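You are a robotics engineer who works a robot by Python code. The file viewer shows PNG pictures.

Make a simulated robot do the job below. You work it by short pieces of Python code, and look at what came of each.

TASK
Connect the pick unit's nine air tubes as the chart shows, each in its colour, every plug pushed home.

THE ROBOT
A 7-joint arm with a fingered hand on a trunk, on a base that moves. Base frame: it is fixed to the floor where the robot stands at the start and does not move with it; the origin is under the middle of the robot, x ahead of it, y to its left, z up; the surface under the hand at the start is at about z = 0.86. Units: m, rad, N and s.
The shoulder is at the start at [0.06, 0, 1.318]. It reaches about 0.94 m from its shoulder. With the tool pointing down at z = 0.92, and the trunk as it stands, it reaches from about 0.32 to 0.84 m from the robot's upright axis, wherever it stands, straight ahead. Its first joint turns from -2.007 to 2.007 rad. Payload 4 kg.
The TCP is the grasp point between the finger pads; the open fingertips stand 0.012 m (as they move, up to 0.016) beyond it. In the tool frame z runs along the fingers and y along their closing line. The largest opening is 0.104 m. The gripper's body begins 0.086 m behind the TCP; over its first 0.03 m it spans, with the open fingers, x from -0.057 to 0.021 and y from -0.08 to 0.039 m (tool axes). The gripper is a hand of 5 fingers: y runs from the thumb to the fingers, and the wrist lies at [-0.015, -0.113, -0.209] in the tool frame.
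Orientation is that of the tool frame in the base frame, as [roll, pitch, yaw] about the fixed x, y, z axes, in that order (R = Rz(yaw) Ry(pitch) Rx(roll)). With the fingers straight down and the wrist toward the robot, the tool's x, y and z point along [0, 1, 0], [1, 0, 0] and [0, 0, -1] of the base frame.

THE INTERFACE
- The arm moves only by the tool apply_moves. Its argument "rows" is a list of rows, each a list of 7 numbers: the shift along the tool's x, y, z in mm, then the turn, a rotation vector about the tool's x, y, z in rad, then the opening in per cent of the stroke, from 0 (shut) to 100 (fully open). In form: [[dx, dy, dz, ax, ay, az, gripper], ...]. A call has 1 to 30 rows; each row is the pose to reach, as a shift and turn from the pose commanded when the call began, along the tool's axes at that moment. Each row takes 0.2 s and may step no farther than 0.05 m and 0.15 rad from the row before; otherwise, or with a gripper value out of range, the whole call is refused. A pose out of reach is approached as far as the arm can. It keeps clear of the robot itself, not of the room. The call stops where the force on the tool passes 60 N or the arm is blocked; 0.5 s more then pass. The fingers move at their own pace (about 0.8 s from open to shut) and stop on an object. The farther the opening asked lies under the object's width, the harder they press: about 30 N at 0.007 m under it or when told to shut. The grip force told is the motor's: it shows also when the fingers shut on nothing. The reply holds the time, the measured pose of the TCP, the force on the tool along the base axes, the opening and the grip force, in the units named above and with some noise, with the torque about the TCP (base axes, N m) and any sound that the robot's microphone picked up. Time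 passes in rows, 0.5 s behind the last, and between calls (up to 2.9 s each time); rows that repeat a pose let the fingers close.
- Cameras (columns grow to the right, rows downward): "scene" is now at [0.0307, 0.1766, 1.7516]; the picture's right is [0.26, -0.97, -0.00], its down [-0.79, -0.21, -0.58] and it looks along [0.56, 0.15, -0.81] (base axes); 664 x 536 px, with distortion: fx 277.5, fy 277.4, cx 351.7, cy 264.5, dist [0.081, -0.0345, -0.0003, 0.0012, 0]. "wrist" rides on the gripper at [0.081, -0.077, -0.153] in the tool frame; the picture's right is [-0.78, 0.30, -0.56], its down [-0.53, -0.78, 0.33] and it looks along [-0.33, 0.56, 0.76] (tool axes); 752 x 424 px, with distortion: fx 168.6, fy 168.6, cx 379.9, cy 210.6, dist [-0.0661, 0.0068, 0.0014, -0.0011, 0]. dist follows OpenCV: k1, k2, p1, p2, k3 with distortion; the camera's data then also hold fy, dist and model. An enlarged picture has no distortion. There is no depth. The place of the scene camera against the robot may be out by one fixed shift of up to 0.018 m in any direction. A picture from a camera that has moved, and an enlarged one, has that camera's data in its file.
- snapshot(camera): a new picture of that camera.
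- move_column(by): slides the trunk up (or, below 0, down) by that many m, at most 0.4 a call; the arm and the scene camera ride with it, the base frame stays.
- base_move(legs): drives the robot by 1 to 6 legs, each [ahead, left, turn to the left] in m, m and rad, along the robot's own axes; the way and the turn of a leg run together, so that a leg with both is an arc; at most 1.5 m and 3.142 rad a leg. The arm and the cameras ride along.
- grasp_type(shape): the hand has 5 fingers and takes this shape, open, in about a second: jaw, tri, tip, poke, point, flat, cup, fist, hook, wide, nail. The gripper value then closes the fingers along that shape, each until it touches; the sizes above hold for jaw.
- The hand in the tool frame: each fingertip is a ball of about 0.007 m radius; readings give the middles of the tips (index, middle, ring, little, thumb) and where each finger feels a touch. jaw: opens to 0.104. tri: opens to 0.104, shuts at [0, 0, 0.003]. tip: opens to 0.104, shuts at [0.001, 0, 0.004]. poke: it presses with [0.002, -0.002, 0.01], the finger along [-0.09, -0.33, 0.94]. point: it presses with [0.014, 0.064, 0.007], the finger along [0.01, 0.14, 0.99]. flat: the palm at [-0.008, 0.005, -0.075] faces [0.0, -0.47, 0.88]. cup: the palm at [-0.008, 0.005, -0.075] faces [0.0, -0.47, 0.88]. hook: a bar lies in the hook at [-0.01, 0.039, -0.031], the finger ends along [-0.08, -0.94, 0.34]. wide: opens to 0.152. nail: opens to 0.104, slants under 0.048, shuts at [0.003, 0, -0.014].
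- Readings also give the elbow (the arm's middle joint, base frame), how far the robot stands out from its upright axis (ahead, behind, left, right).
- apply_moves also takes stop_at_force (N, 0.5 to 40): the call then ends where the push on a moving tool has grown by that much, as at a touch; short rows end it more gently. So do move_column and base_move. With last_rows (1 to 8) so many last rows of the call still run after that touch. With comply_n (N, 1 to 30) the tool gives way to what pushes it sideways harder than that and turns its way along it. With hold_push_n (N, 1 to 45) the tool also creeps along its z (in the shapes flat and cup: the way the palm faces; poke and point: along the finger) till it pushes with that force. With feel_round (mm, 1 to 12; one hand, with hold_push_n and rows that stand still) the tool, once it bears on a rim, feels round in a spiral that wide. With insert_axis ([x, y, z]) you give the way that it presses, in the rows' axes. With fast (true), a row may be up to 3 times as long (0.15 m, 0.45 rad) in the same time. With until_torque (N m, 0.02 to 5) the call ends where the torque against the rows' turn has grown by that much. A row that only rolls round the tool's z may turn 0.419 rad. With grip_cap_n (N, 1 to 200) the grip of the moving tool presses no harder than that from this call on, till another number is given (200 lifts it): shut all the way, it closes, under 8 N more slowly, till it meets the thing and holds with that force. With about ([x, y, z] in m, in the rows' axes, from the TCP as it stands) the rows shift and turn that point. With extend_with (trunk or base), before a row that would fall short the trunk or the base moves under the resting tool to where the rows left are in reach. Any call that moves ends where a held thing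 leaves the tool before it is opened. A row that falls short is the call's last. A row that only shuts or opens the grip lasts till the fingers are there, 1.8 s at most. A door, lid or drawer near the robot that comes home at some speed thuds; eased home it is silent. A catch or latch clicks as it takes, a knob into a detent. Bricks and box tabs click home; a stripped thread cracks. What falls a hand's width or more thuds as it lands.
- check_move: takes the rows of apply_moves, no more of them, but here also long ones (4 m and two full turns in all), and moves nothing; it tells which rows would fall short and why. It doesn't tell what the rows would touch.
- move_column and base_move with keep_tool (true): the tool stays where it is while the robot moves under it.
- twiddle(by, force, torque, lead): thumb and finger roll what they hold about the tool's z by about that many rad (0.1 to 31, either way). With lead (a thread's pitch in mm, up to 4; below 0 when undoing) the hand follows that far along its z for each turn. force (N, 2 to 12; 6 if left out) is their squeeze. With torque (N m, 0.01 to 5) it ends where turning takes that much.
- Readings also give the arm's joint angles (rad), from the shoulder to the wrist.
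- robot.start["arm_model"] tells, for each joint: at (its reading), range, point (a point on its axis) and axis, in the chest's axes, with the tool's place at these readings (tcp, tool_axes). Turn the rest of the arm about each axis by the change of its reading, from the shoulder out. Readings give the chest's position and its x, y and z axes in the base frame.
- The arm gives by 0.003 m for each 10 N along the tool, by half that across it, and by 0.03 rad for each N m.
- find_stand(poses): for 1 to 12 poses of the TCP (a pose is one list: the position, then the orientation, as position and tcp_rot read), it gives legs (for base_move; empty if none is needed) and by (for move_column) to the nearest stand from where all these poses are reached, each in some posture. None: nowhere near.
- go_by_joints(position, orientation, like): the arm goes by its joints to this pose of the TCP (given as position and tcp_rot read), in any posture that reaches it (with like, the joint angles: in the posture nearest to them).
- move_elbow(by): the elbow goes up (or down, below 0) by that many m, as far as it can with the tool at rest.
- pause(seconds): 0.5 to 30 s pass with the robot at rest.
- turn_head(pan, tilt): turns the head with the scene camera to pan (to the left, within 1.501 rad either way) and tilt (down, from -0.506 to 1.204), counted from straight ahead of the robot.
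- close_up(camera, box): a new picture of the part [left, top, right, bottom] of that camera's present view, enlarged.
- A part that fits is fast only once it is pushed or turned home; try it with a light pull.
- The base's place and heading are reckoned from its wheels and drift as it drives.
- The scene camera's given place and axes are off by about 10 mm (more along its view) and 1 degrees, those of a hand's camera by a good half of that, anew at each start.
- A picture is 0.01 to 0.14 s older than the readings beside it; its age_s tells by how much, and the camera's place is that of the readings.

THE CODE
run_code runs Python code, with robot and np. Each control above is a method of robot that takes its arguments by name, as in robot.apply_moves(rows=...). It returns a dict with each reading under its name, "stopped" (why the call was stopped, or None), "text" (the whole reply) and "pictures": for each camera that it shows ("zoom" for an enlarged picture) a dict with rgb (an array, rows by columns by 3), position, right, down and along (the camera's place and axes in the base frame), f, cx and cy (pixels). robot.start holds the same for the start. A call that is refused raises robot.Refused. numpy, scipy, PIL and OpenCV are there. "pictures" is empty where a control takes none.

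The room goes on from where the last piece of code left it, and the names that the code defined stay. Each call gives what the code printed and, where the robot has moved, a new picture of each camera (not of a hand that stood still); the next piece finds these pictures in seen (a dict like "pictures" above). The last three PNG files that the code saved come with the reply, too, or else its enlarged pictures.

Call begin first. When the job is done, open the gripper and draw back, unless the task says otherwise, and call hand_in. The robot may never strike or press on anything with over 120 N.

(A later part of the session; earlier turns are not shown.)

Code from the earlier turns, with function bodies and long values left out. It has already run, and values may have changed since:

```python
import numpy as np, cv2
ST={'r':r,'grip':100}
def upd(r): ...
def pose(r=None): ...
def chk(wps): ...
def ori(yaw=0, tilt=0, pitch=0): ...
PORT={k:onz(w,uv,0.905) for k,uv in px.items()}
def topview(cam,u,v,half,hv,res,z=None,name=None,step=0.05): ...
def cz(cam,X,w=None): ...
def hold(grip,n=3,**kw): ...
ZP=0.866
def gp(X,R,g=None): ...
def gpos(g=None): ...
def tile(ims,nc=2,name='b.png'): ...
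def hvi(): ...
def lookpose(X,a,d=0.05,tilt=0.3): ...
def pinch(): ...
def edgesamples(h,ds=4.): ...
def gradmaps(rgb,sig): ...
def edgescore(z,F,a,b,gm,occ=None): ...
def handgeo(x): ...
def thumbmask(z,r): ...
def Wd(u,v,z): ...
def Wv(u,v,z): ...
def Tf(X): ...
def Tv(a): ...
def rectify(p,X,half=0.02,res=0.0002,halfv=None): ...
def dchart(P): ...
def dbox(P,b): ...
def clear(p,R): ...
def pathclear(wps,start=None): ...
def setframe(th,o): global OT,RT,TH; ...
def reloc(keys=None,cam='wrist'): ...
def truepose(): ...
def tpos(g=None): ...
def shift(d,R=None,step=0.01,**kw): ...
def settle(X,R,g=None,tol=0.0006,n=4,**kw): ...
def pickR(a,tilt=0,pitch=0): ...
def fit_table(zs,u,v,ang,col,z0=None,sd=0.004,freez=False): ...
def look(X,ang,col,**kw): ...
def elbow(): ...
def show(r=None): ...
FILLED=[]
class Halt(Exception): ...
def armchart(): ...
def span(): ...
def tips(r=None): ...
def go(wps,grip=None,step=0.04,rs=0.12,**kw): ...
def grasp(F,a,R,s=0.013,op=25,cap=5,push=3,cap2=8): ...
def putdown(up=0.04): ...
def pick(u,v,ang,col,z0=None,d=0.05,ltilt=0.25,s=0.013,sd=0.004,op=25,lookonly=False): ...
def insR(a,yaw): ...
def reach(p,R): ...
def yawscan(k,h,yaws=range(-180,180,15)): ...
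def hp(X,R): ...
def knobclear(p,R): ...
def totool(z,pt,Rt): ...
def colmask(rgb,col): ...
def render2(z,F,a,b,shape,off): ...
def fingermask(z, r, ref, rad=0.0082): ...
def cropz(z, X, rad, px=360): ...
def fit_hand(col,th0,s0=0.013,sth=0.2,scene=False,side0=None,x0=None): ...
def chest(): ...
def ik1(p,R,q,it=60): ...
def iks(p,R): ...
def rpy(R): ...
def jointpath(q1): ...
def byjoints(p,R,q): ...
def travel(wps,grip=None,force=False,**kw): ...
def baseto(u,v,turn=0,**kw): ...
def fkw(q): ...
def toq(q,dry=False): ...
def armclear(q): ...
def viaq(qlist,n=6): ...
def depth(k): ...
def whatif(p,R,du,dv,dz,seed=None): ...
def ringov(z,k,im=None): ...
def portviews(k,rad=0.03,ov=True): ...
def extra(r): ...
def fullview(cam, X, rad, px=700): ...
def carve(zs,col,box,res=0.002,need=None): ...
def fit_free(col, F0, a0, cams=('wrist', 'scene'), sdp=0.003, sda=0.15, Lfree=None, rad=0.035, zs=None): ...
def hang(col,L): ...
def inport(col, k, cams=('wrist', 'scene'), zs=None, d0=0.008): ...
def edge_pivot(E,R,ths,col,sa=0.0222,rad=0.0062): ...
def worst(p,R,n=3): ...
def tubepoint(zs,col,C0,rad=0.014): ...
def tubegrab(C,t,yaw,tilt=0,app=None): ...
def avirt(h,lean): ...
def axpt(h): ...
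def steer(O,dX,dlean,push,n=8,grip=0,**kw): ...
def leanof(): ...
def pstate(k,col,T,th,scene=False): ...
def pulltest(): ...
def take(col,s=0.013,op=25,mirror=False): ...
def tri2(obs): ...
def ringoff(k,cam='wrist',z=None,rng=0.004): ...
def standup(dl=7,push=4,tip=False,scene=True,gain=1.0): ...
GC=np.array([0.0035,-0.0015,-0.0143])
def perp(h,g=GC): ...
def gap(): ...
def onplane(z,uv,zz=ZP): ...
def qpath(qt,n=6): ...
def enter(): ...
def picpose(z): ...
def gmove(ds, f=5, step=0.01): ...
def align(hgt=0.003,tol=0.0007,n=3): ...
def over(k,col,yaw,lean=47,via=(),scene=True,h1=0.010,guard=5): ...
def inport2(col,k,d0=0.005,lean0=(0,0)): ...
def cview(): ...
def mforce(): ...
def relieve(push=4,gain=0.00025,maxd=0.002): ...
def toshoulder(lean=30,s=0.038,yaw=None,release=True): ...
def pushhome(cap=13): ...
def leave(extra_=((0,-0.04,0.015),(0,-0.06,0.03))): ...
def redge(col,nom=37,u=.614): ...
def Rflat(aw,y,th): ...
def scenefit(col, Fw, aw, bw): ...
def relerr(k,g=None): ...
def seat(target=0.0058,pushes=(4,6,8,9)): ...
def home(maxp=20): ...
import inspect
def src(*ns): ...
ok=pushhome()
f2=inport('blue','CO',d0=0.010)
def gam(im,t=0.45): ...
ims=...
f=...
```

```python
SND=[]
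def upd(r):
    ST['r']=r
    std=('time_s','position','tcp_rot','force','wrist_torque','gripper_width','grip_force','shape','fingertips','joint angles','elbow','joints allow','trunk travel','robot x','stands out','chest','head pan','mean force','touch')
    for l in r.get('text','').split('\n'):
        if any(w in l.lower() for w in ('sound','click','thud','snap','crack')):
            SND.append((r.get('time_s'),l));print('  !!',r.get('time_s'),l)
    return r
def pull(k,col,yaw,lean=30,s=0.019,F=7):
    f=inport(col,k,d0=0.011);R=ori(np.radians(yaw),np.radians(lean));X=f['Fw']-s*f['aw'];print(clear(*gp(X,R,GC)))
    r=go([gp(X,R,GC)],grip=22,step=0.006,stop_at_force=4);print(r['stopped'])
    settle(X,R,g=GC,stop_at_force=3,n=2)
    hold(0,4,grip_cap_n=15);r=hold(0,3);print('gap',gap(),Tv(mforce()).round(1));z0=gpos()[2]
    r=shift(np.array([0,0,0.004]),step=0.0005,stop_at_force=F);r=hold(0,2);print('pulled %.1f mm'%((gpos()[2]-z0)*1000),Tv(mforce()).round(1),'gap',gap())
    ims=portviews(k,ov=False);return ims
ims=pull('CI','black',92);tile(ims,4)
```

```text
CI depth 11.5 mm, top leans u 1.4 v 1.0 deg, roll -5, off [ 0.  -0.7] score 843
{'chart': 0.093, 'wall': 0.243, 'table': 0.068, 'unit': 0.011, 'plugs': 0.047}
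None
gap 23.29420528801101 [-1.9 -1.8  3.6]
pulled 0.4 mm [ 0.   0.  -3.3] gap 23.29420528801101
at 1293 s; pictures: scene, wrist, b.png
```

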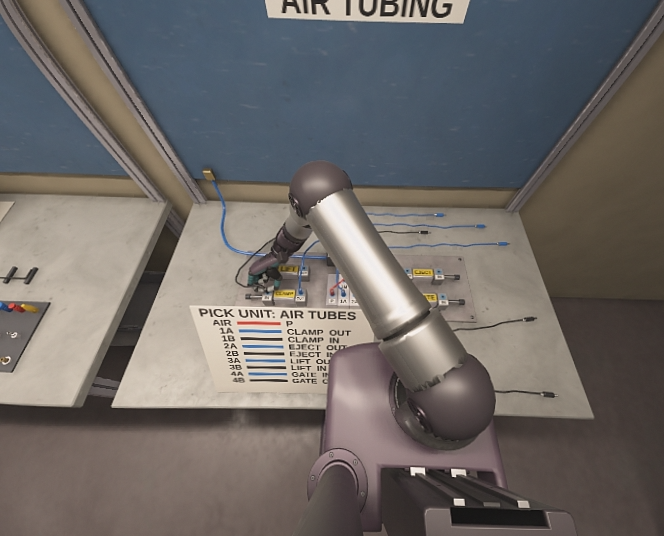

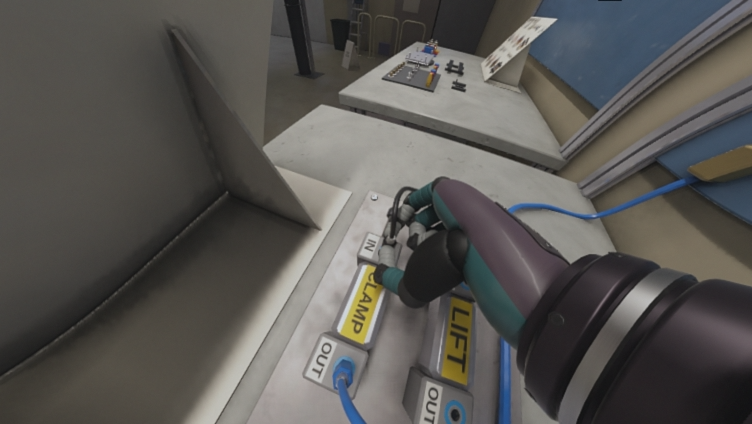

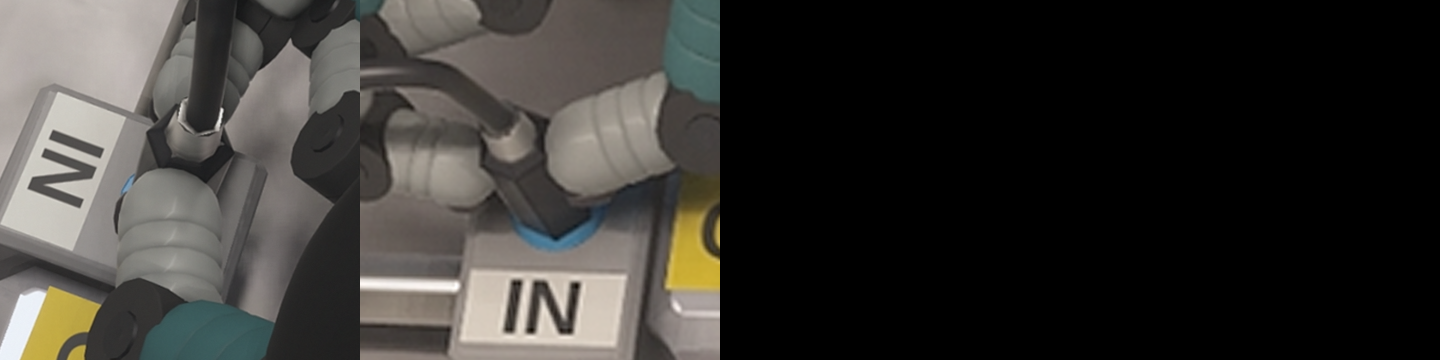

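```python
z0=gpos()[2]
for i in range(3):
    r=shift(np.array([0,0,0.003]),step=0.0005,stop_at_force=3);r=hold(0,2);print('pulled %.1f mm'%((gpos()[2]-z0)*1000),Tv(mforce()).round(1),'gap',gap())
    if mforce()[2]<-7.5: break
ims=portviews('CI',ov=False)
shift(np.array([0,0,z0-gpos()[2]]),step=0.001);hold(22,3);gmove([(0.020,0,0.012)],f=4)
f=inport('black','CI',d0=0.010);tile(ims+f['ims'],4)
```

```text
pulled -1.1 mm [ 0.5 -0.3 -1.8] gap 22.065584062063706
pulled -1.1 mm [ 0.4 -0.1 -0.7] gap 22.065584062063706
pulled -1.1 mm [ 0.  -0.1 -1.1] gap 22.065584062063706
CI depth 11.6 mm, top leans u -0.2 v 1.6 deg, roll -10, off [-0.  -0.4] score 709
at 1303 s; pictures: scene, wrist, b.png
```

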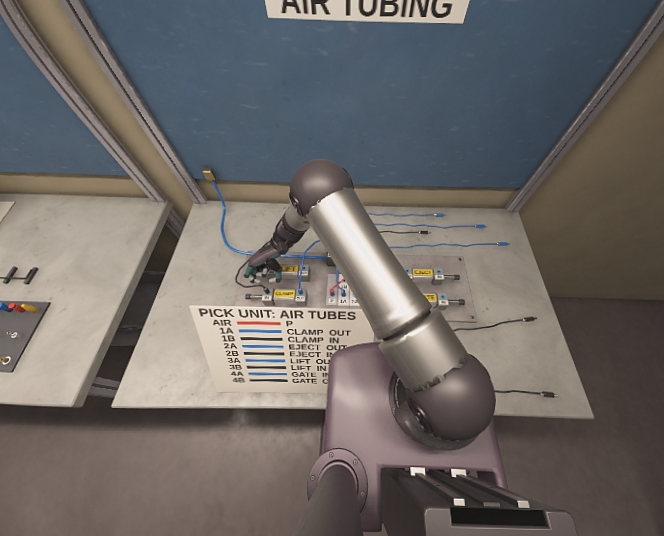

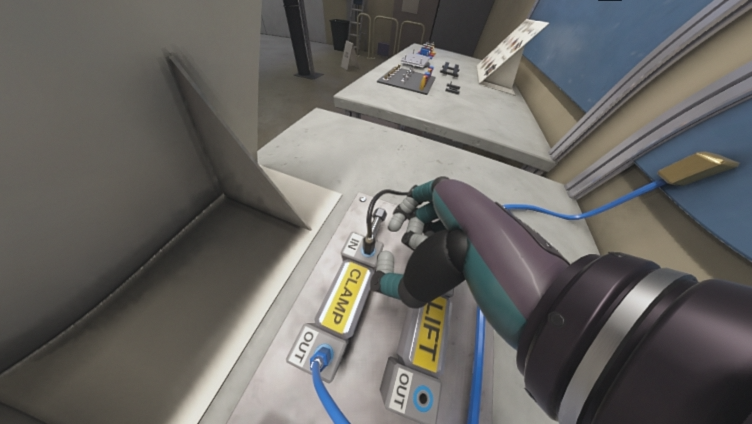

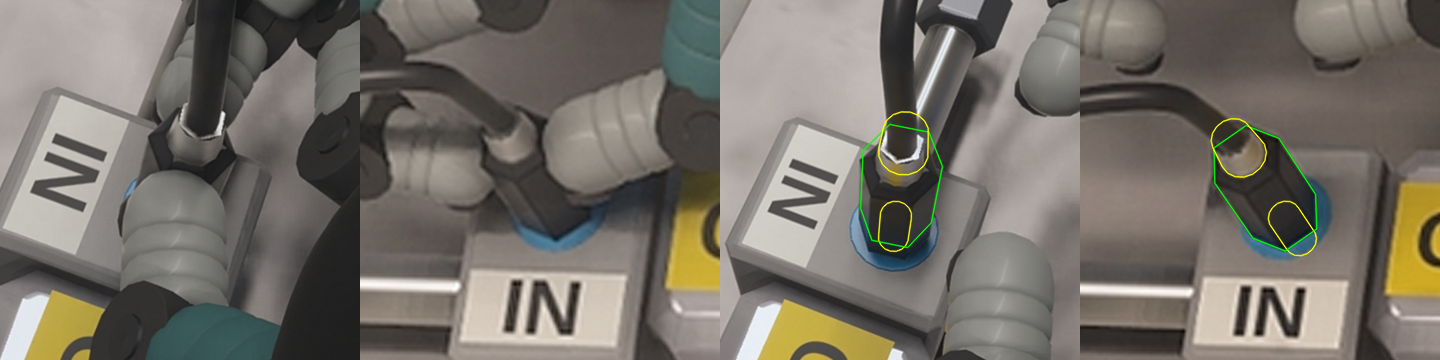

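```python
def pull(k,col,yaw,lean=30,s=0.017,F=9):
    f=inport(col,k,d0=0.011);R=ori(np.radians(yaw),np.radians(lean));X=PORT[k]+ST.get('off',np.zeros(3))*[1,1,0]*0+(f['Fw']-PORT[k])*[1,1,0]+[0,0,s];print(clear(*gp(X,R,GC)))
    r=go([gp(X,R,GC)],grip=22,step=0.006,stop_at_force=4);print(r['stopped'])
    settle(X,R,g=GC,stop_at_force=3,n=2)
    hold(0,4,grip_cap_n=17);r=hold(0,3);print('gap',gap(),Tv(mforce()).round(1));z0=gpos()[2];p0,R0=pose();best=0
    for i in range(1,7):
        r=go([(p0+[0,0,0.0012*i+0.001],R0)],step=0.002);r=hold(0,2);fz=mforce()[2];best=min(best,fz);print('up %.1f mm'%((gpos()[2]-z0)*1000),Tv(mforce()).round(1),'gap %.1f'%gap())
        if fz<-F: break
    ims=portviews(k,ov=False);go([(p0+[0,0,0.001],R0)],step=0.002);hold(22,3);return ims
ims=pull('CI','black',92)
gmove([(0.020,0,0.012)],f=4)
f=inport('black','CI',d0=0.010)
ims+=[gam(cropz(cz(c,PORT[k]+[0,0,0.008]),PORT[k]+[0,0,0.008],0.02)['rgb']) for k in ('CI',) for c in ('wrist','scene')]
tile(ims,4)
```

```text
CI depth 11.7 mm, top leans u -0.3 v 2.0 deg, roll -10, off [ 0.  -0.5] score 709
{'chart': 0.093, 'wall': 0.244, 'table': 0.065, 'unit': 0.009, 'plugs': 0.046}
None
gap 22.555043781824054 [1.7 0.6 1.4]
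up 0.1 mm [1.4 0.5 0. ] gap 22.6
up 1.9 mm [ 0.5  0.6 -8.2] gap 22.7
up 3.5 mm [ -0.3   0.6 -10. ] gap 22.7
CI depth 12.4 mm, top leans u 1.9 v 3.4 deg, roll -5, off [ 0.6 -0.1] score 788
at 1317 s; pictures: scene, wrist, b.png
```

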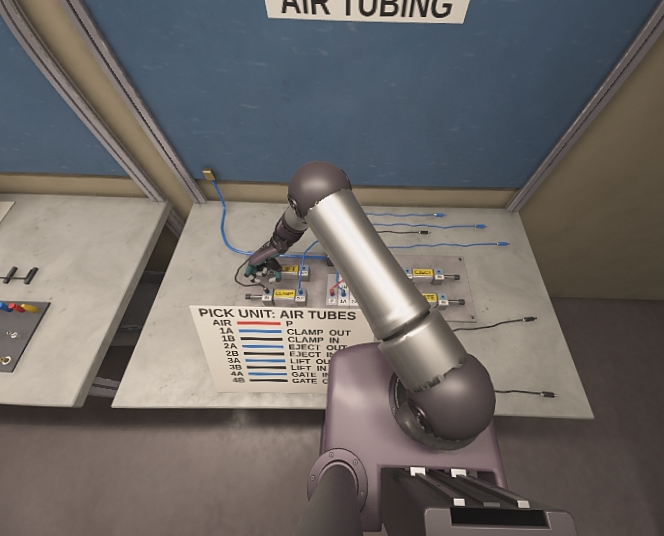

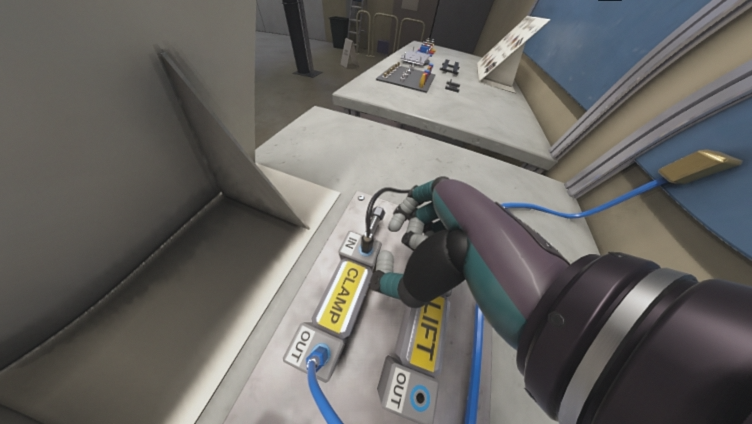

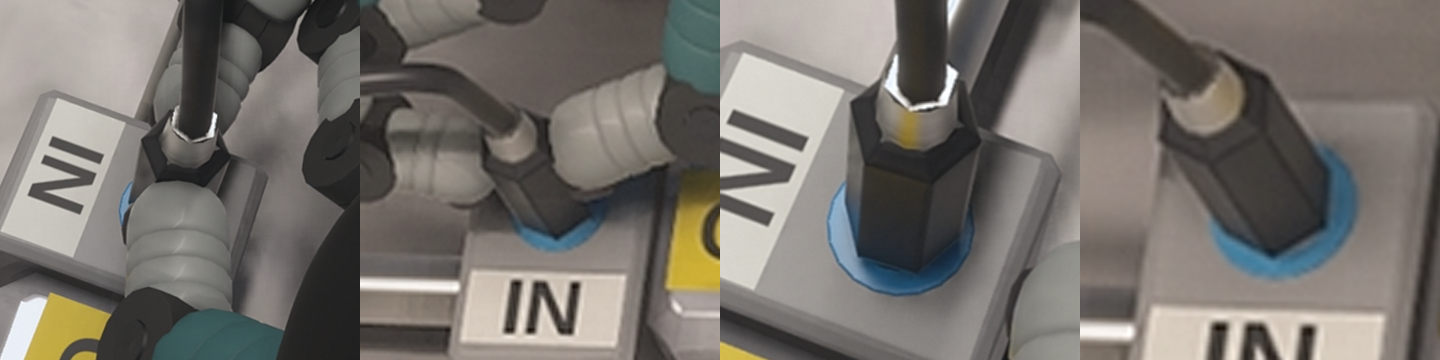

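```python
FILLED.append('CI');print(FILLED)
gmove([(0.01,0,0.03),(0.0,-0.02,0.06),(0,-0.02,0.06)],f=4);show()
im,back=topview('scene',.72,.33,.28,.26,0.0006)
```

```text
['AIR', 'P', 'CO', 'A1', 'CI']
G [0.5864 0.3645 1.0984] F [-0.5, -0.5, -0.4] elbow [0.477 0.155 1.505] arm-chart 0.208 q [-0.588, 0.929, -0.126, 1.435, -2.131, -1.176, 1.609]
at 1325 s; pictures: scene, wrist, scene_top.png
```

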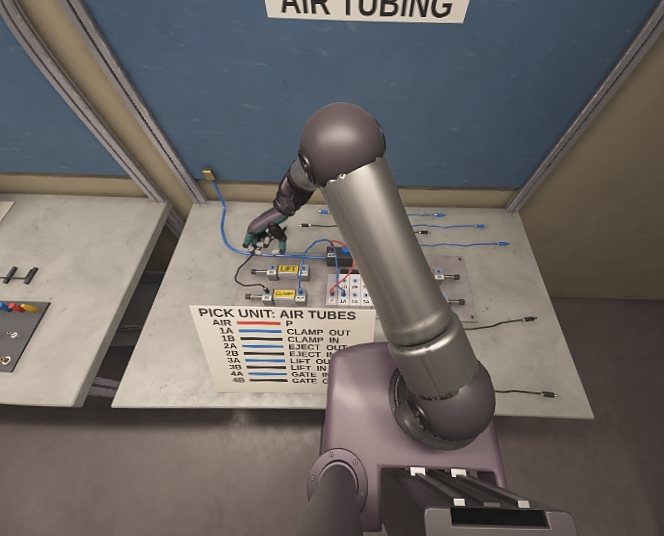

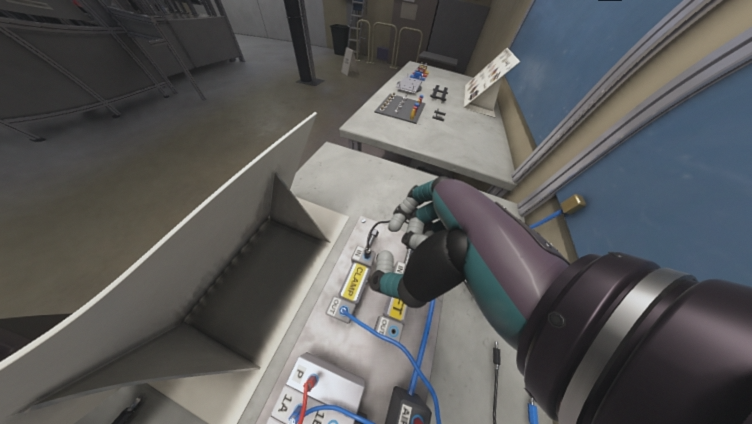

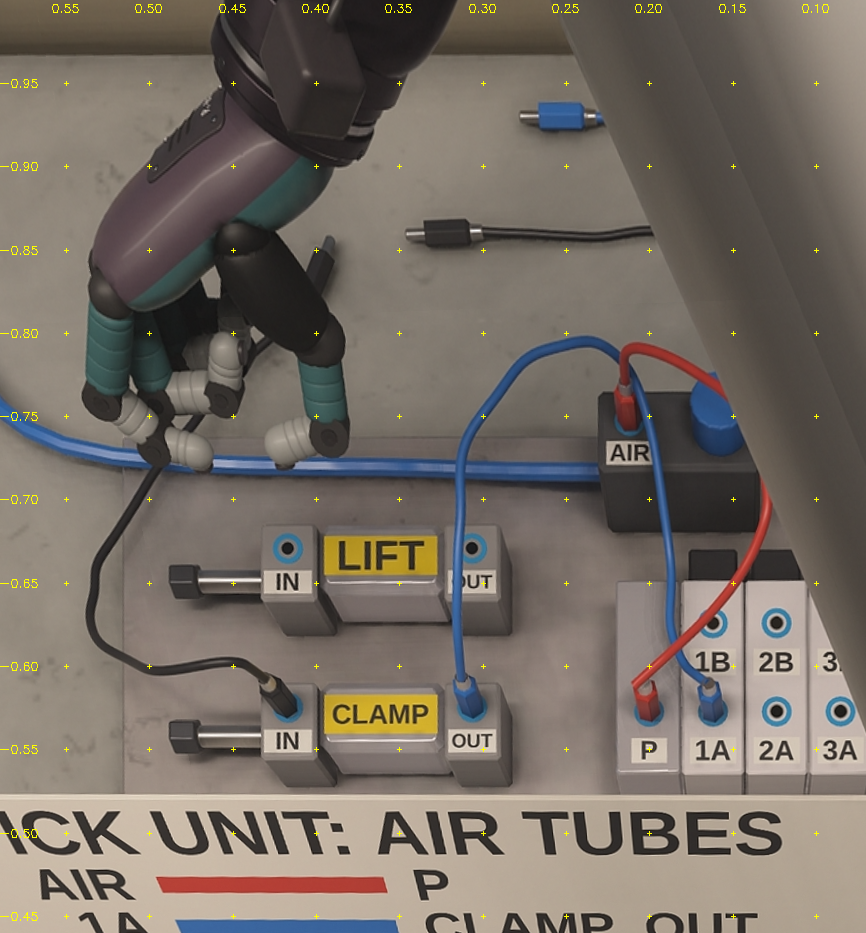

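```python
a=Wv(np.cos(np.radians(-20)),np.sin(np.radians(-20)),0)
lp=lookpose(Wd(.842,.396,ZP),a,0.05,0.25);print(clear(*lp),reach(*lp) if False else '')
travel([(lp[0]+[0,0,0.09],lp[1])],grip=45,stop_at_force=5)
pick(.842,.396,-20,'black',lookonly=True,sd=0.006);show();print(Tf(ST['lk'][0]),Tv(ST['lk'][1]),Tv(ST['lk'][2]))
```

```text
{'chart': 0.291, 'wall': 0.063, 'table': 0.045, 'unit': 0.081, 'plugs': 0.123} 
fit mid [0.8326 0.399  0.866 ] ang -22.0 el 0.0 score 0.82 354
G [0.8249 0.3798 0.9132] F [-0.6, -0.1, -1.0] elbow [0.557 0.151 1.267] arm-chart 0.105 q [-0.449, 1.676, -0.255, 0.417, -2.042, -0.956, 1.892] 
[0.8447 0.3941 0.866 ] [ 0.9273 -0.3744  0.    ] [0.3744 0.9273 0.    ]
at 1338 s; pictures: scene, wrist, b.png
```

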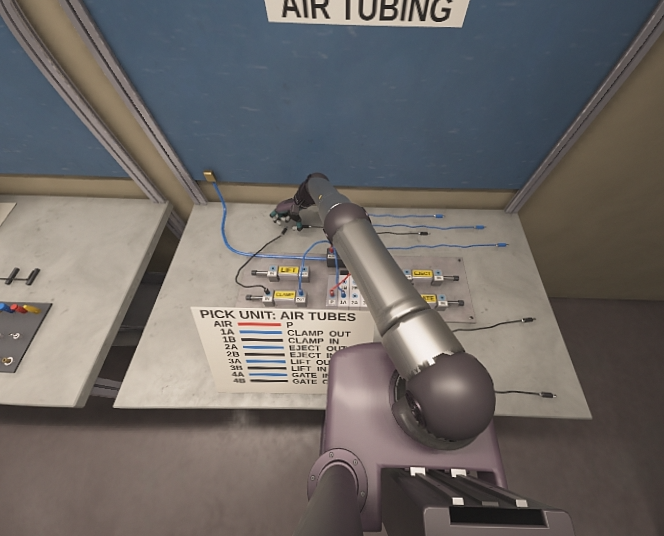

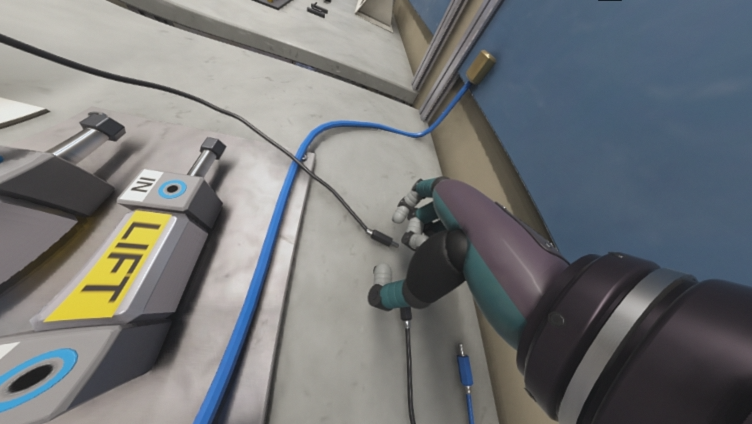

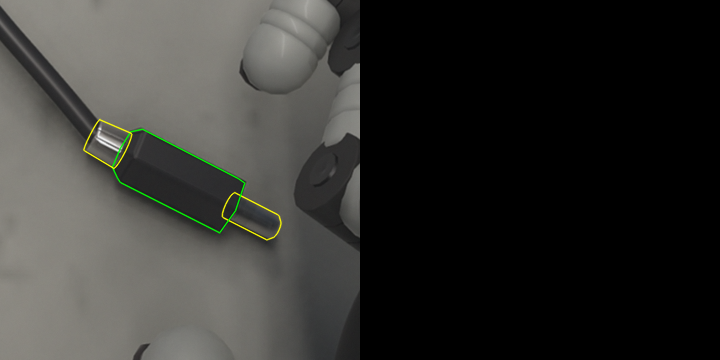

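```python
ims=take('black');h=ST['h'];print(np.round(perp(h),4));show()
gmove([(0,0,0.03)],f=5)
R=ori(np.radians(90),0)
travel([gp(Wd(.74,.403,.945),R),gp(Wd(.676,.403,.945),R)],step=0.012,stop_at_force=5)
h=fit_hand('black',h['th'],s0=h['s']);ST['h']=h;print(np.round(perp(h),4));tips();print(ringoff('LI'));tile(ims+[h['im'],hvi()],4);show()
```

```text
w 0.0092 gf 4.7 F [0.0, 0.3, 3.4] i [3.9, 9.6, -14.4] t [2.8, -14.0, -14.7] touch [3.6, 8.8, -11.8] [3.8, -7.9, -12.0] 
G-C [0.2 0.9 0.6]
w 0.0082 gf 5.0 F [-0.6, -0.4, -0.7] i [3.3, 10.1, -13.7] t [2.3, -13.1, -15.1] touch [2.8, 4.5, -12.7] [3.5, -8.1, -13.0] 
w 0.0065 gf 8.1 F [0.8, 0.0, 0.2] i [3.4, 8.8, -14.3] t [3.1, -12.9, -14.6] touch [2.0, 4.2, -10.2] [2.0, -8.0, -10.4] 
hand fit: s 12.5 theta 99.7 side -1.7 roll 29.8 off [-0.7 -0.5  3.9] tip [-21.6  -3.3 -14.7] score 501 spread 0.1mm 
[ 0.0039  0.0128 -0.001 ]
G [0.8334 0.4    0.8811] F [0.8, 0.0, 0.2] elbow [0.541 0.183 1.279] arm-chart 0.112 q [-0.552, 1.641, -0.276, 0.571, -1.99, -0.648, 1.744] 
hand fit: s 12.8 theta 100.3 side -1.7 roll 29.3 off [-0.9 -0.5  4.8] tip [-22.   -3.3 -14.1] score 375 spread 0.2mm 
[ 0.0047  0.0131 -0.0011]
w 0.0058 gf 7.7 F [-0.3, 0.2, 0.4] i [3.4, 8.8, -14.3] t [3.1, -12.9, -14.6] touch [2.3, 3.9, -10.9] [3.0, -8.2, -10.0] 
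ring LI wrist off mm -0.7 -2.6 score 90.6
(array([ 0.0008, -0.002 , -0.0011]), np.float32(90.60632))
G [0.676  0.4019 0.9458] F [-0.3, 0.2, 0.4] elbow [0.513 0.189 1.423] arm-chart 0.172 q [-0.611, 1.225, -0.066, 1.286, -1.895, -0.616, 1.112]
at 1359 s; pictures: scene, wrist, b.png
```

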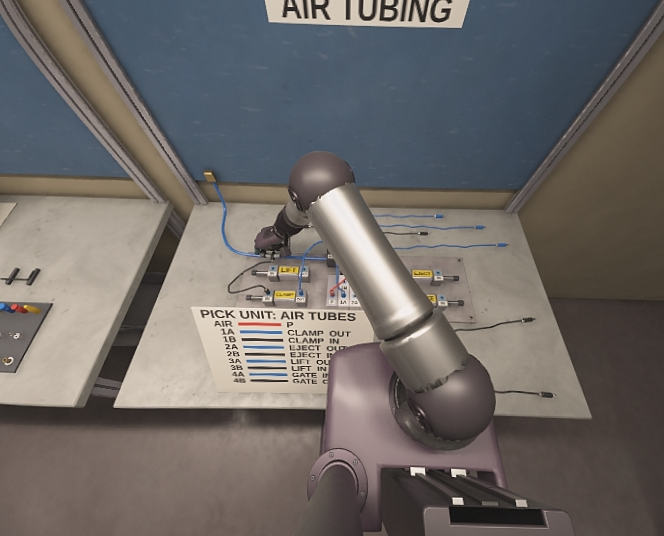

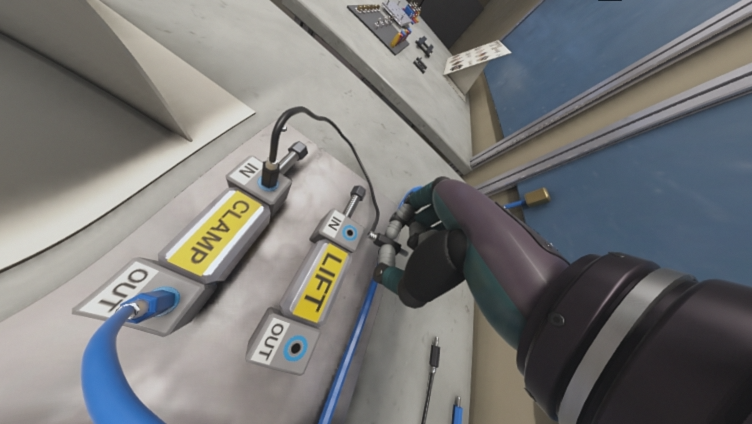

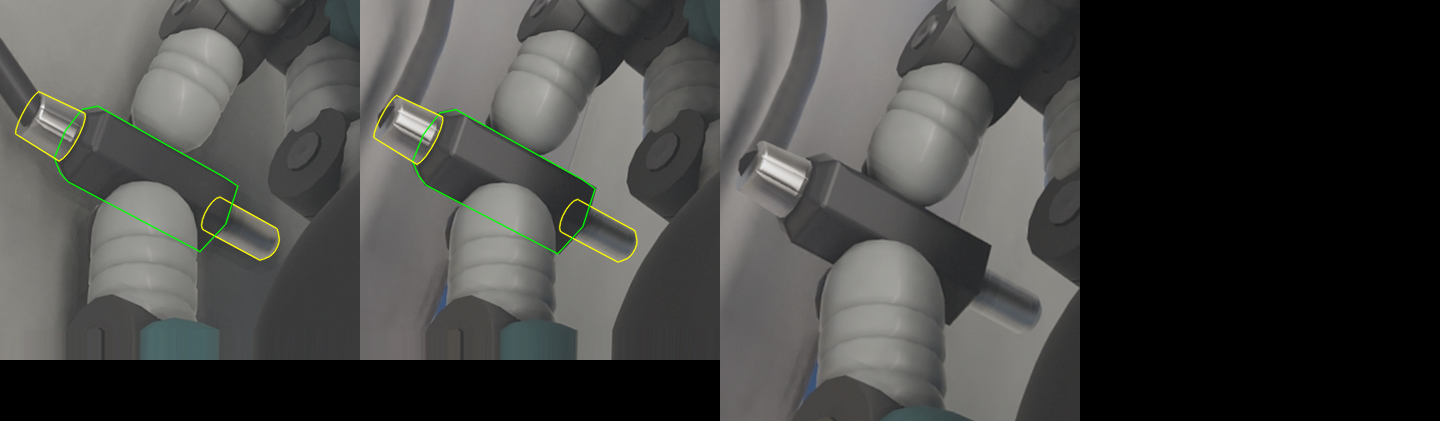

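```python
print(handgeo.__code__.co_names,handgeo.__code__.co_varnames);print(ST['h']['b'])
off,scr=ringoff('LI')
E=PORT['LI']+Wv(.0135,0,0)+off
ims=edge_pivot(E,ori(np.radians(90),0),[37],'black',sa=.0298,rad=.004);show()
shift(Wv(0.005,0,0),step=0.003);shift(Wv(0.003,0,0.045),step=0.012)
print(span());h=fit_hand('black',ST['h']['th'],s0=ST['h']['s']);ST['h']=h;print(np.round(perp(h),4));tips()
tile(ims+[h['im'],hvi()],3)
```

```text
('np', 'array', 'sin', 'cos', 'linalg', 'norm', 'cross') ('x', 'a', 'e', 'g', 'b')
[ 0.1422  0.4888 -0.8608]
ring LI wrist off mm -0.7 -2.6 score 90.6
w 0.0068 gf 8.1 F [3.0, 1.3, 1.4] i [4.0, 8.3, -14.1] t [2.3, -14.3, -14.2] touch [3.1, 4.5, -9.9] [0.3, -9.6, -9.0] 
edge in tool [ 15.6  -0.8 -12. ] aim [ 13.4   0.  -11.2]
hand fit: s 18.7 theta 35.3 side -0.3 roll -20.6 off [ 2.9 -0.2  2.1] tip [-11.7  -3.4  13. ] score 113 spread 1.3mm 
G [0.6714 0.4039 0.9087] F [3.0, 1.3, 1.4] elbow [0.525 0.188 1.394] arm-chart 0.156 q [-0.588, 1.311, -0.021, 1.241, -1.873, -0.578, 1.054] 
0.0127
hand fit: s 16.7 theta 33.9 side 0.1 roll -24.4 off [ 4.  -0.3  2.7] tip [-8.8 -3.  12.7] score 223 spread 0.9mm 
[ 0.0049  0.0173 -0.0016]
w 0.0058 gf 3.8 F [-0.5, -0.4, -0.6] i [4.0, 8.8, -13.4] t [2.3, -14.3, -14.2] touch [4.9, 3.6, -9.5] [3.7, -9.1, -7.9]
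at 1367 s; pictures: scene, wrist, b.png
```

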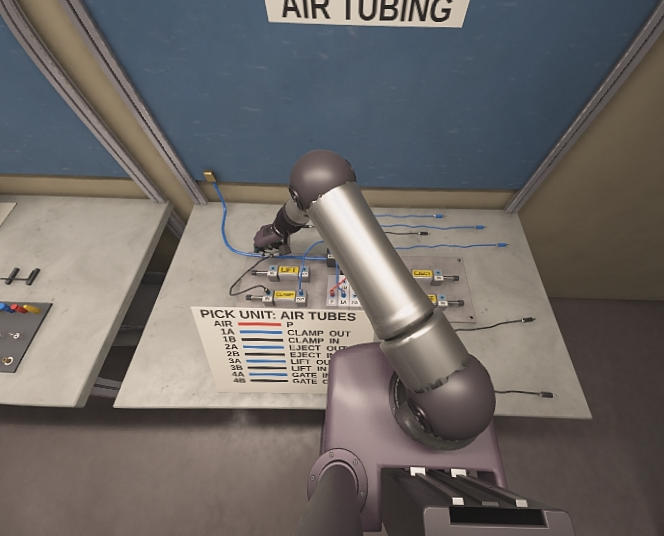

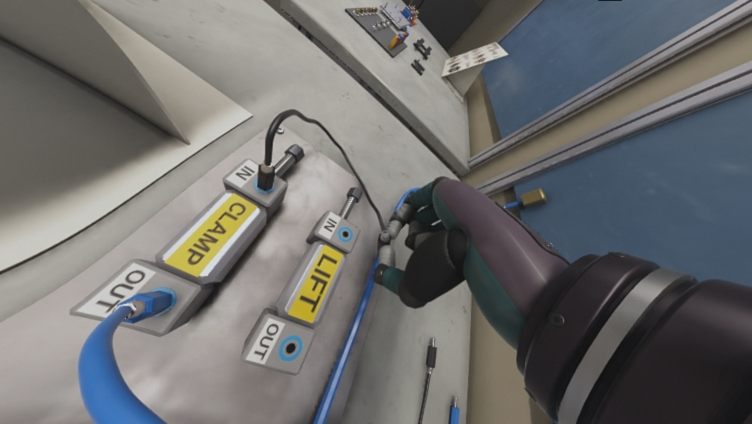

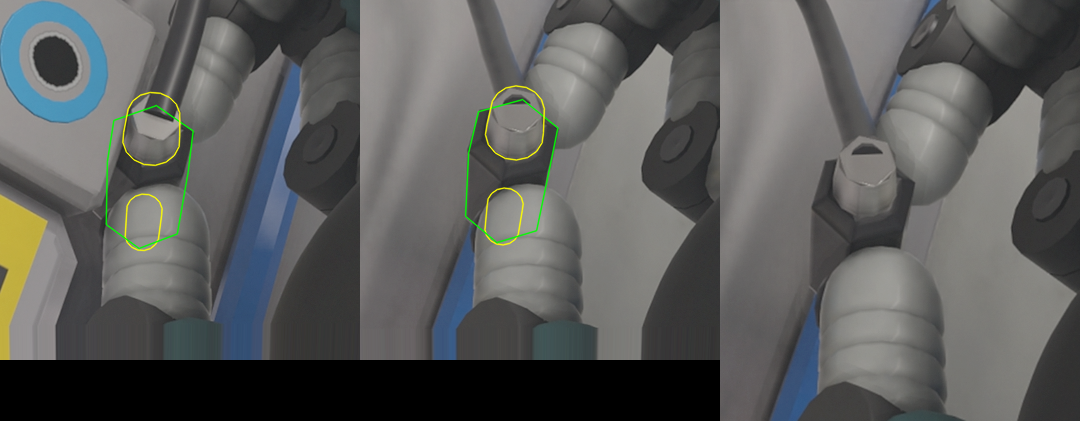

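```python
h=fit_hand('black',ST['h']['th'],s0=ST['h']['s'],scene=True);ST['h']=h;print(np.round(perp(h),4));tile(h['ims'],4)
for yaw in (20,35,45,60):
    for lean in (34,45):
        R=insR(avirt(h,np.radians(lean)),np.radians(yaw));P=hp(PORT['B1']+[0,0,-0.006],R)
        print(yaw,lean,clear(*P))
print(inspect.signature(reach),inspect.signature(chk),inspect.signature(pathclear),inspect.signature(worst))
```

```text
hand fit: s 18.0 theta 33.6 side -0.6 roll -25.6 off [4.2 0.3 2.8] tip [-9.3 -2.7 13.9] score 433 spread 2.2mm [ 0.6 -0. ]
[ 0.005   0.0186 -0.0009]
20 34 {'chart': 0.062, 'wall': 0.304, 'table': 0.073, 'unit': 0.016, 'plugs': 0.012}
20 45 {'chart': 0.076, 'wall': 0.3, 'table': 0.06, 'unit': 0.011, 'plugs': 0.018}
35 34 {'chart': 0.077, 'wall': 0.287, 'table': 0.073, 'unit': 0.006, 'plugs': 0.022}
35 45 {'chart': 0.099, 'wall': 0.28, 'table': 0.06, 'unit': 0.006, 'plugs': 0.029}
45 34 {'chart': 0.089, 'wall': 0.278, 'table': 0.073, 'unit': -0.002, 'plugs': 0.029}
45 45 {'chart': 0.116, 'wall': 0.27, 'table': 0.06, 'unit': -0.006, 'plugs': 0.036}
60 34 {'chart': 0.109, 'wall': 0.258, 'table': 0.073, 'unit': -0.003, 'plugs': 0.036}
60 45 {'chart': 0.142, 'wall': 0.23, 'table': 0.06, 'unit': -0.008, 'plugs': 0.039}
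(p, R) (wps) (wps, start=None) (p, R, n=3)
at 1367 s; pictures: b.png
```

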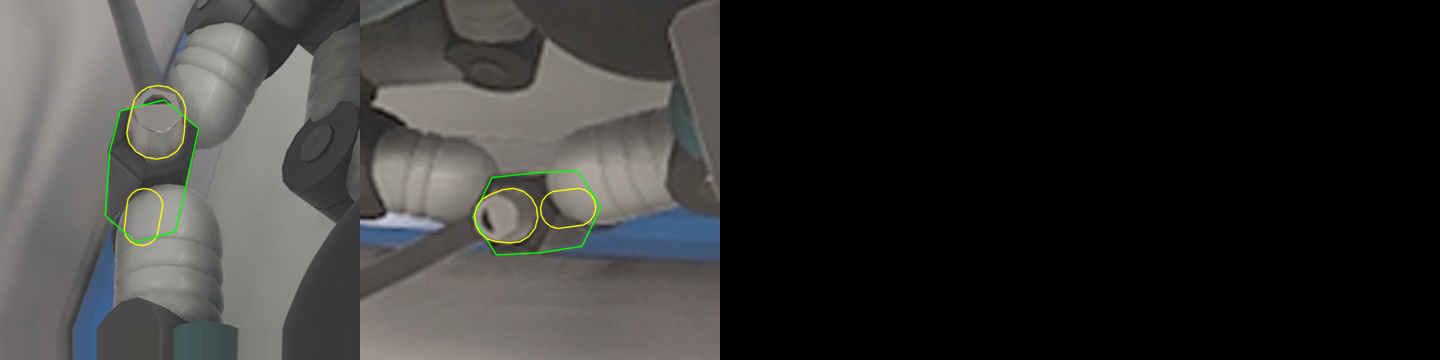

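```python
h=ST['h'];R0=pose()[1]
Ra=insR(avirt(h,np.radians(20)),np.radians(75));Rb=insR(avirt(h,np.radians(34)),np.radians(50))
travel([hp(Wd(.66,.40,1.0),R0),hp(Wd(.64,.36,1.04),Ra),hp(Wd(.62,.29,1.05),Rb)],step=0.01,stop_at_force=4);tips();show()
h=fit_hand('black',h['th'],s0=h['s'],scene=True);ST['h']=h;print(np.round(perp(h),4))
C=Wd(.62,.17,.97)
zs=[fullview('wrist',C,0.11),fullview('scene',C,0.13)]
tile(h['ims'],4,'a.png');tile([z['rgb'] for z in zs],2)
```

```text
w 0.0058 gf 4.2 F [0.2, -0.5, -0.4] i [4.0, 8.8, -13.4] t [2.3, -14.3, -14.2] touch [4.9, 4.8, -8.0] [3.7, -9.3, -6.5] 
G [0.6253 0.2879 1.0811] F [0.2, -0.5, -0.4] elbow [0.484 0.09  1.54 ] arm-chart 0.181 q [-0.358, 0.827, -0.082, 1.829, -1.632, -0.838, 1.497] 
hand fit: s 18.7 theta 24.0 side 8.9 roll -0.7 off [-0.7 -0.3 -0.3] tip [-9.9  1.7 13.7] score 163 spread 1.1mm [-0.6 -0.3]
[-0.0008  0.0191 -0.0016]
at 1378 s; pictures: scene, wrist, a.png, b.png
```

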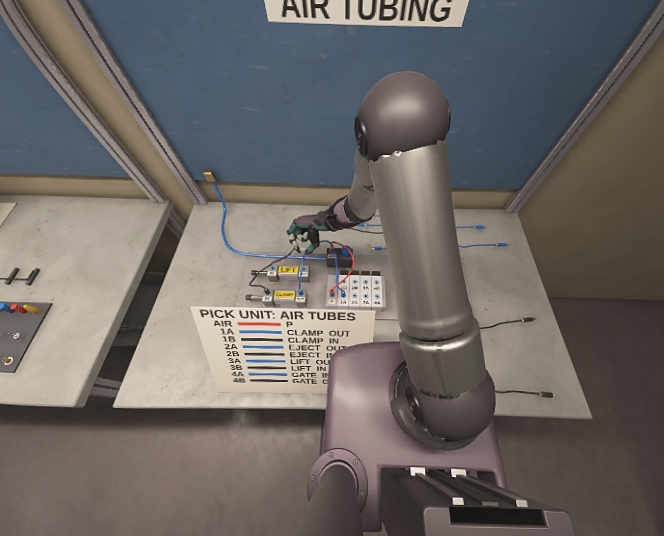

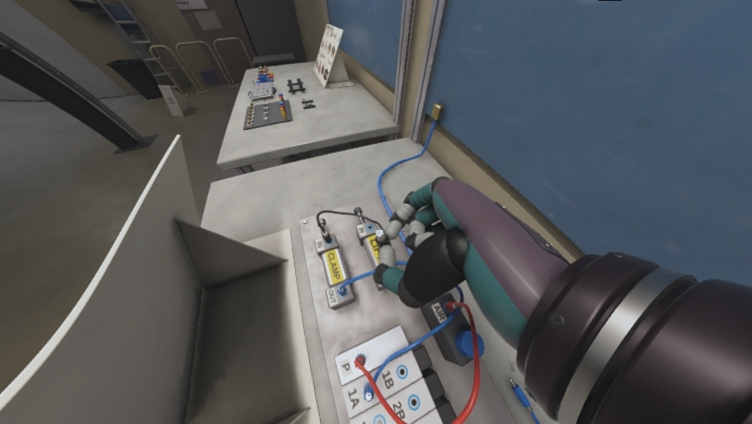

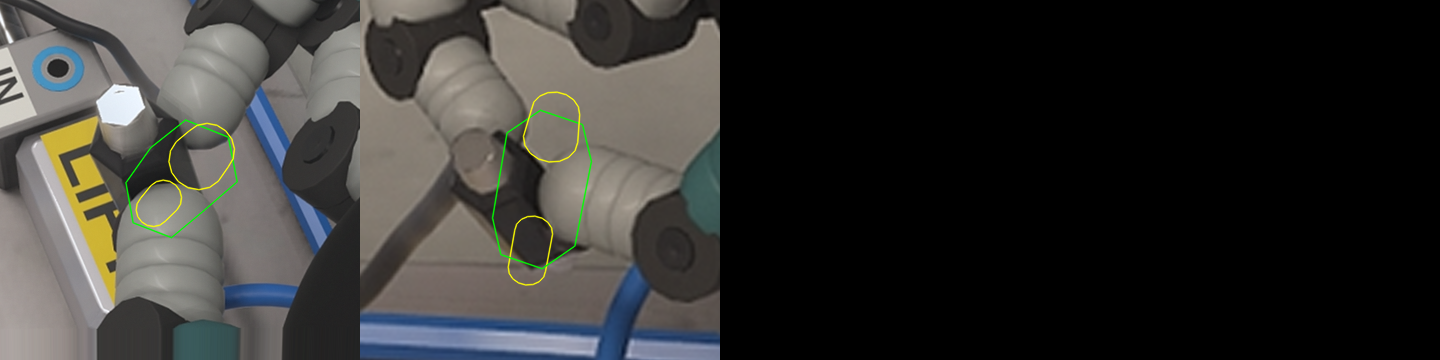

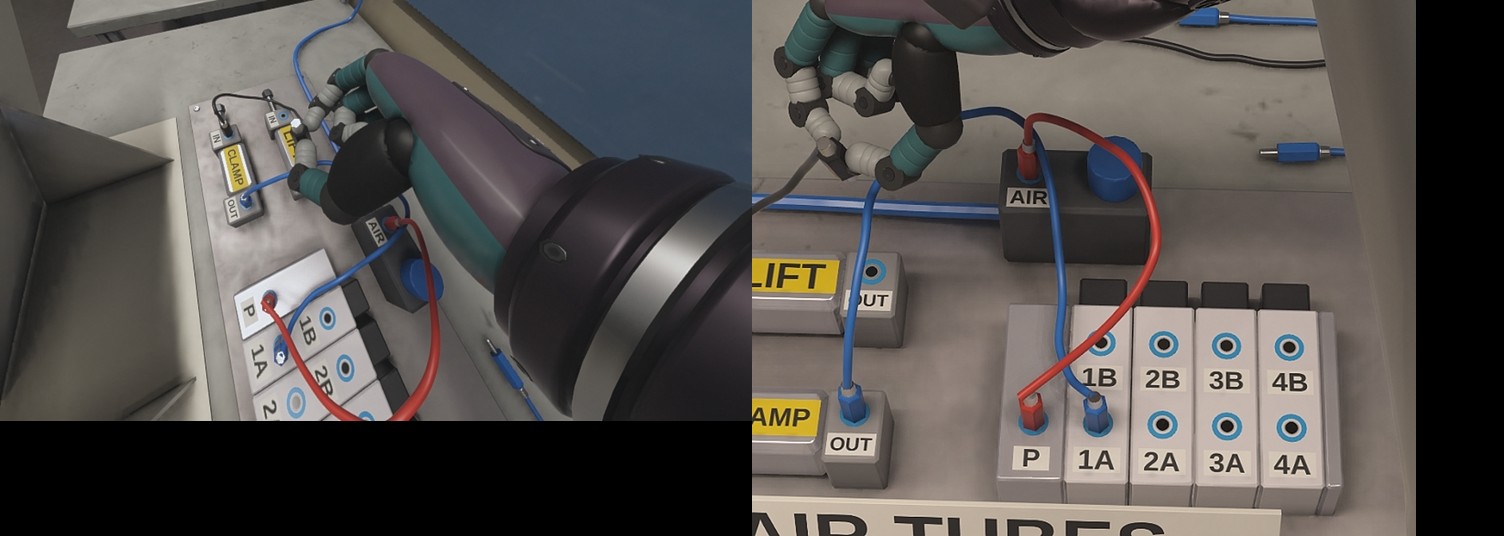

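```python
G=tpos(GC);zs=[cropz(cz(c,G),G,0.035,px=500) for c in ('wrist','scene')]
tile([gam(z['rgb'],0.5) for z in zs],2,'a.png')
pt,Rt=truepose()
best=None
for th,sd in ((40,-20),(55,-20),(45,-35)):
    a=np.array([-np.sin(np.radians(th))*np.cos(np.radians(sd)),np.sin(np.radians(sd)),np.cos(np.radians(th))*np.cos(np.radians(sd))])
    F=GC+np.array([0.005,0,0.004])+0.018*a
    f=fit_free('black',pt+Rt@F,Rt@a,sdp=0.002,sda=0.15);print(f['a'].round(2),np.round(perp(f),4))
    if best is None or f['score']>best['score']: best=f
tile(best['ims'],2)
```

```text
free fit: tip [0.6247 0.2866 1.0516] axis [ 0.2  -0.15 -0.97] Lfree 12.9 score 481 spread 0.1
[-0.75  0.01  0.66] [ 0.0062  0.0157 -0.0014]
free fit: tip [0.6244 0.2866 1.0519] axis [ 0.2  -0.15 -0.97] Lfree 13.2 score 481 spread 0.7
[-0.75  0.01  0.66] [ 0.0064  0.0154 -0.0014]
free fit: tip [0.6247 0.2854 1.0523] axis [ 0.21 -0.18 -0.96] Lfree 13.3 score 462 spread 0.3
[-0.77 -0.01  0.64] [ 0.006   0.0152 -0.0017]
at 1378 s; pictures: a.png, b.png
```

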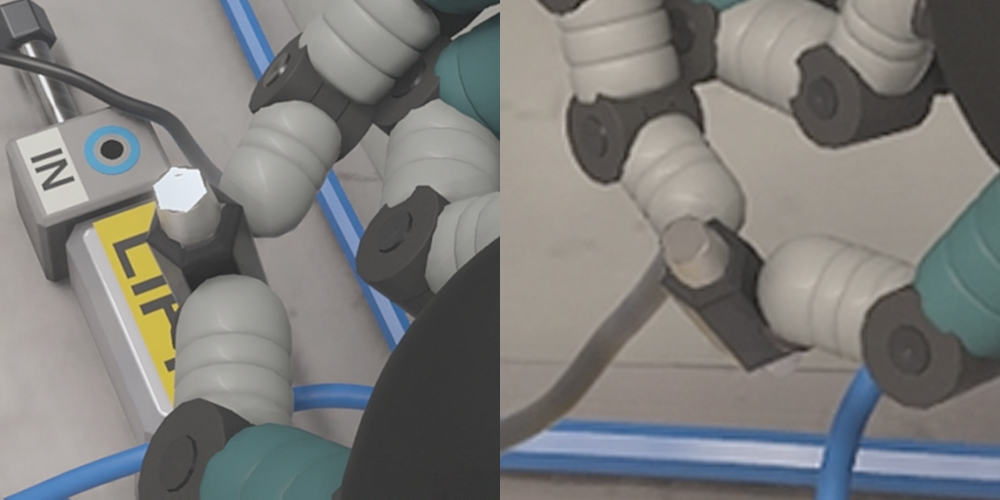

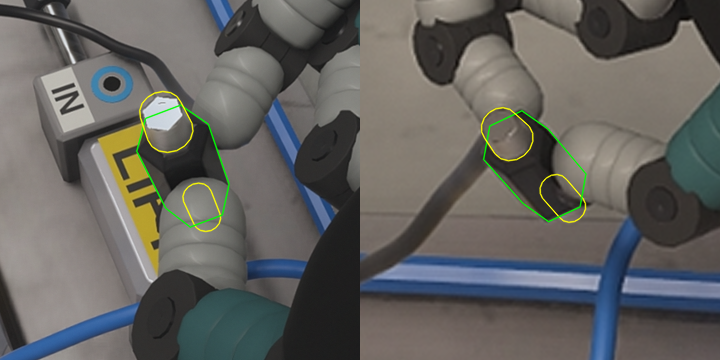

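```python
def ashand(f):
    h=dict(f);a=f['a'];h['th']=float(np.arctan2(-a[0],a[2]));h['s']=float((f['F']-pinch())@a);h['im']=f['ims'][0];return h
ST['h']=ashand(best);print(np.degrees(ST['h']['th']),ST['h']['s'])
C=Wd(.62,.17,.97)
zs=[fullview('wrist',C,0.11),fullview('scene',C,0.13)]
for col in ('red','blue'):
    g=carve(zs,col,(.54,.76,.08,.26,.935,1.05),res=0.002)
    print(col,len(g))
    for u in np.arange(.55,.75,.015):
        m=g[abs(g[:,0]-u)<0.003]
        if len(m): print('  u %.3f'%u,'v',np.percentile(m[:,1],[5,50,95]).round(3),'z',np.percentile(m[:,2],[5,50,95]).round(3))
```

```text
48.694978750242896 0.015164672058665337
red 7329
  u 0.550 v [0.192 0.198 0.204] z [0.935 0.947 0.963]
  u 0.565 v [0.162 0.17  0.178] z [0.967 0.979 0.991]
  u 0.580 v [0.141 0.146 0.149] z [1.001 1.009 1.017]
  u 0.595 v [0.134 0.135 0.138] z [1.009 1.013 1.02 ]
  u 0.610 v [0.13  0.132 0.136] z [1.017 1.024 1.033]
  u 0.625 v [0.13  0.136 0.141] z [1.016 1.03  1.045]
  u 0.640 v [0.134 0.142 0.148] z [1.017 1.033 1.047]
  u 0.655 v [0.139 0.152 0.168] z [1.01  1.033 1.049]
  u 0.670 v [0.142 0.162 0.188] z [0.991 1.019 1.043]
  u 0.685 v [0.142 0.174 0.21 ] z [0.967 0.993 1.021]
  u 0.700 v [0.144 0.198 0.212] z [0.939 0.965 0.997]
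  u 0.715 v [0.15  0.17  0.208] z [0.935 0.947 0.969]
  u 0.730 v [0.172 0.172 0.172] z [0.935 0.935 0.935]
blue 10142
  u 0.550 v [0.128 0.168 0.175] z [0.935 0.952 0.977]
  u 0.565 v [0.153 0.176 0.182] z [0.936 0.955 1.026]
  u 0.580 v [0.182 0.184 0.184] z [0.938 0.949 0.965]
  u 0.595 v [0.13  0.182 0.186] z [0.935 0.981 1.043]
  u 0.610 v [0.184 0.186 0.258] z [0.935 0.943 1.049]
  u 0.625 v [0.184 0.186 0.258] z [0.935 0.95  1.027]
  u 0.640 v [0.184 0.188 0.202] z [0.935 0.947 1.028]
  u 0.655 v [0.186 0.19  0.198] z [0.936 0.953 1.006]
  u 0.670 v [0.158 0.168 0.194] z [0.941 0.987 1.013]
  u 0.685 v [0.148 0.162 0.196] z [0.939 0.961 0.991]
  u 0.700 v [0.146 0.164 0.214] z [0.935 0.951 0.999]
  u 0.715 v [0.142 0.152 0.242] z [0.935 0.949 1.046]
  u 0.730 v [0.225 0.244 0.256] z [1.022 1.035 1.041]
  u 0.745 v [0.23  0.248 0.258] z [1.005 1.015 1.021]
at 1378 s; pictures: 2960_zoom.png, 2962_zoom.png
```

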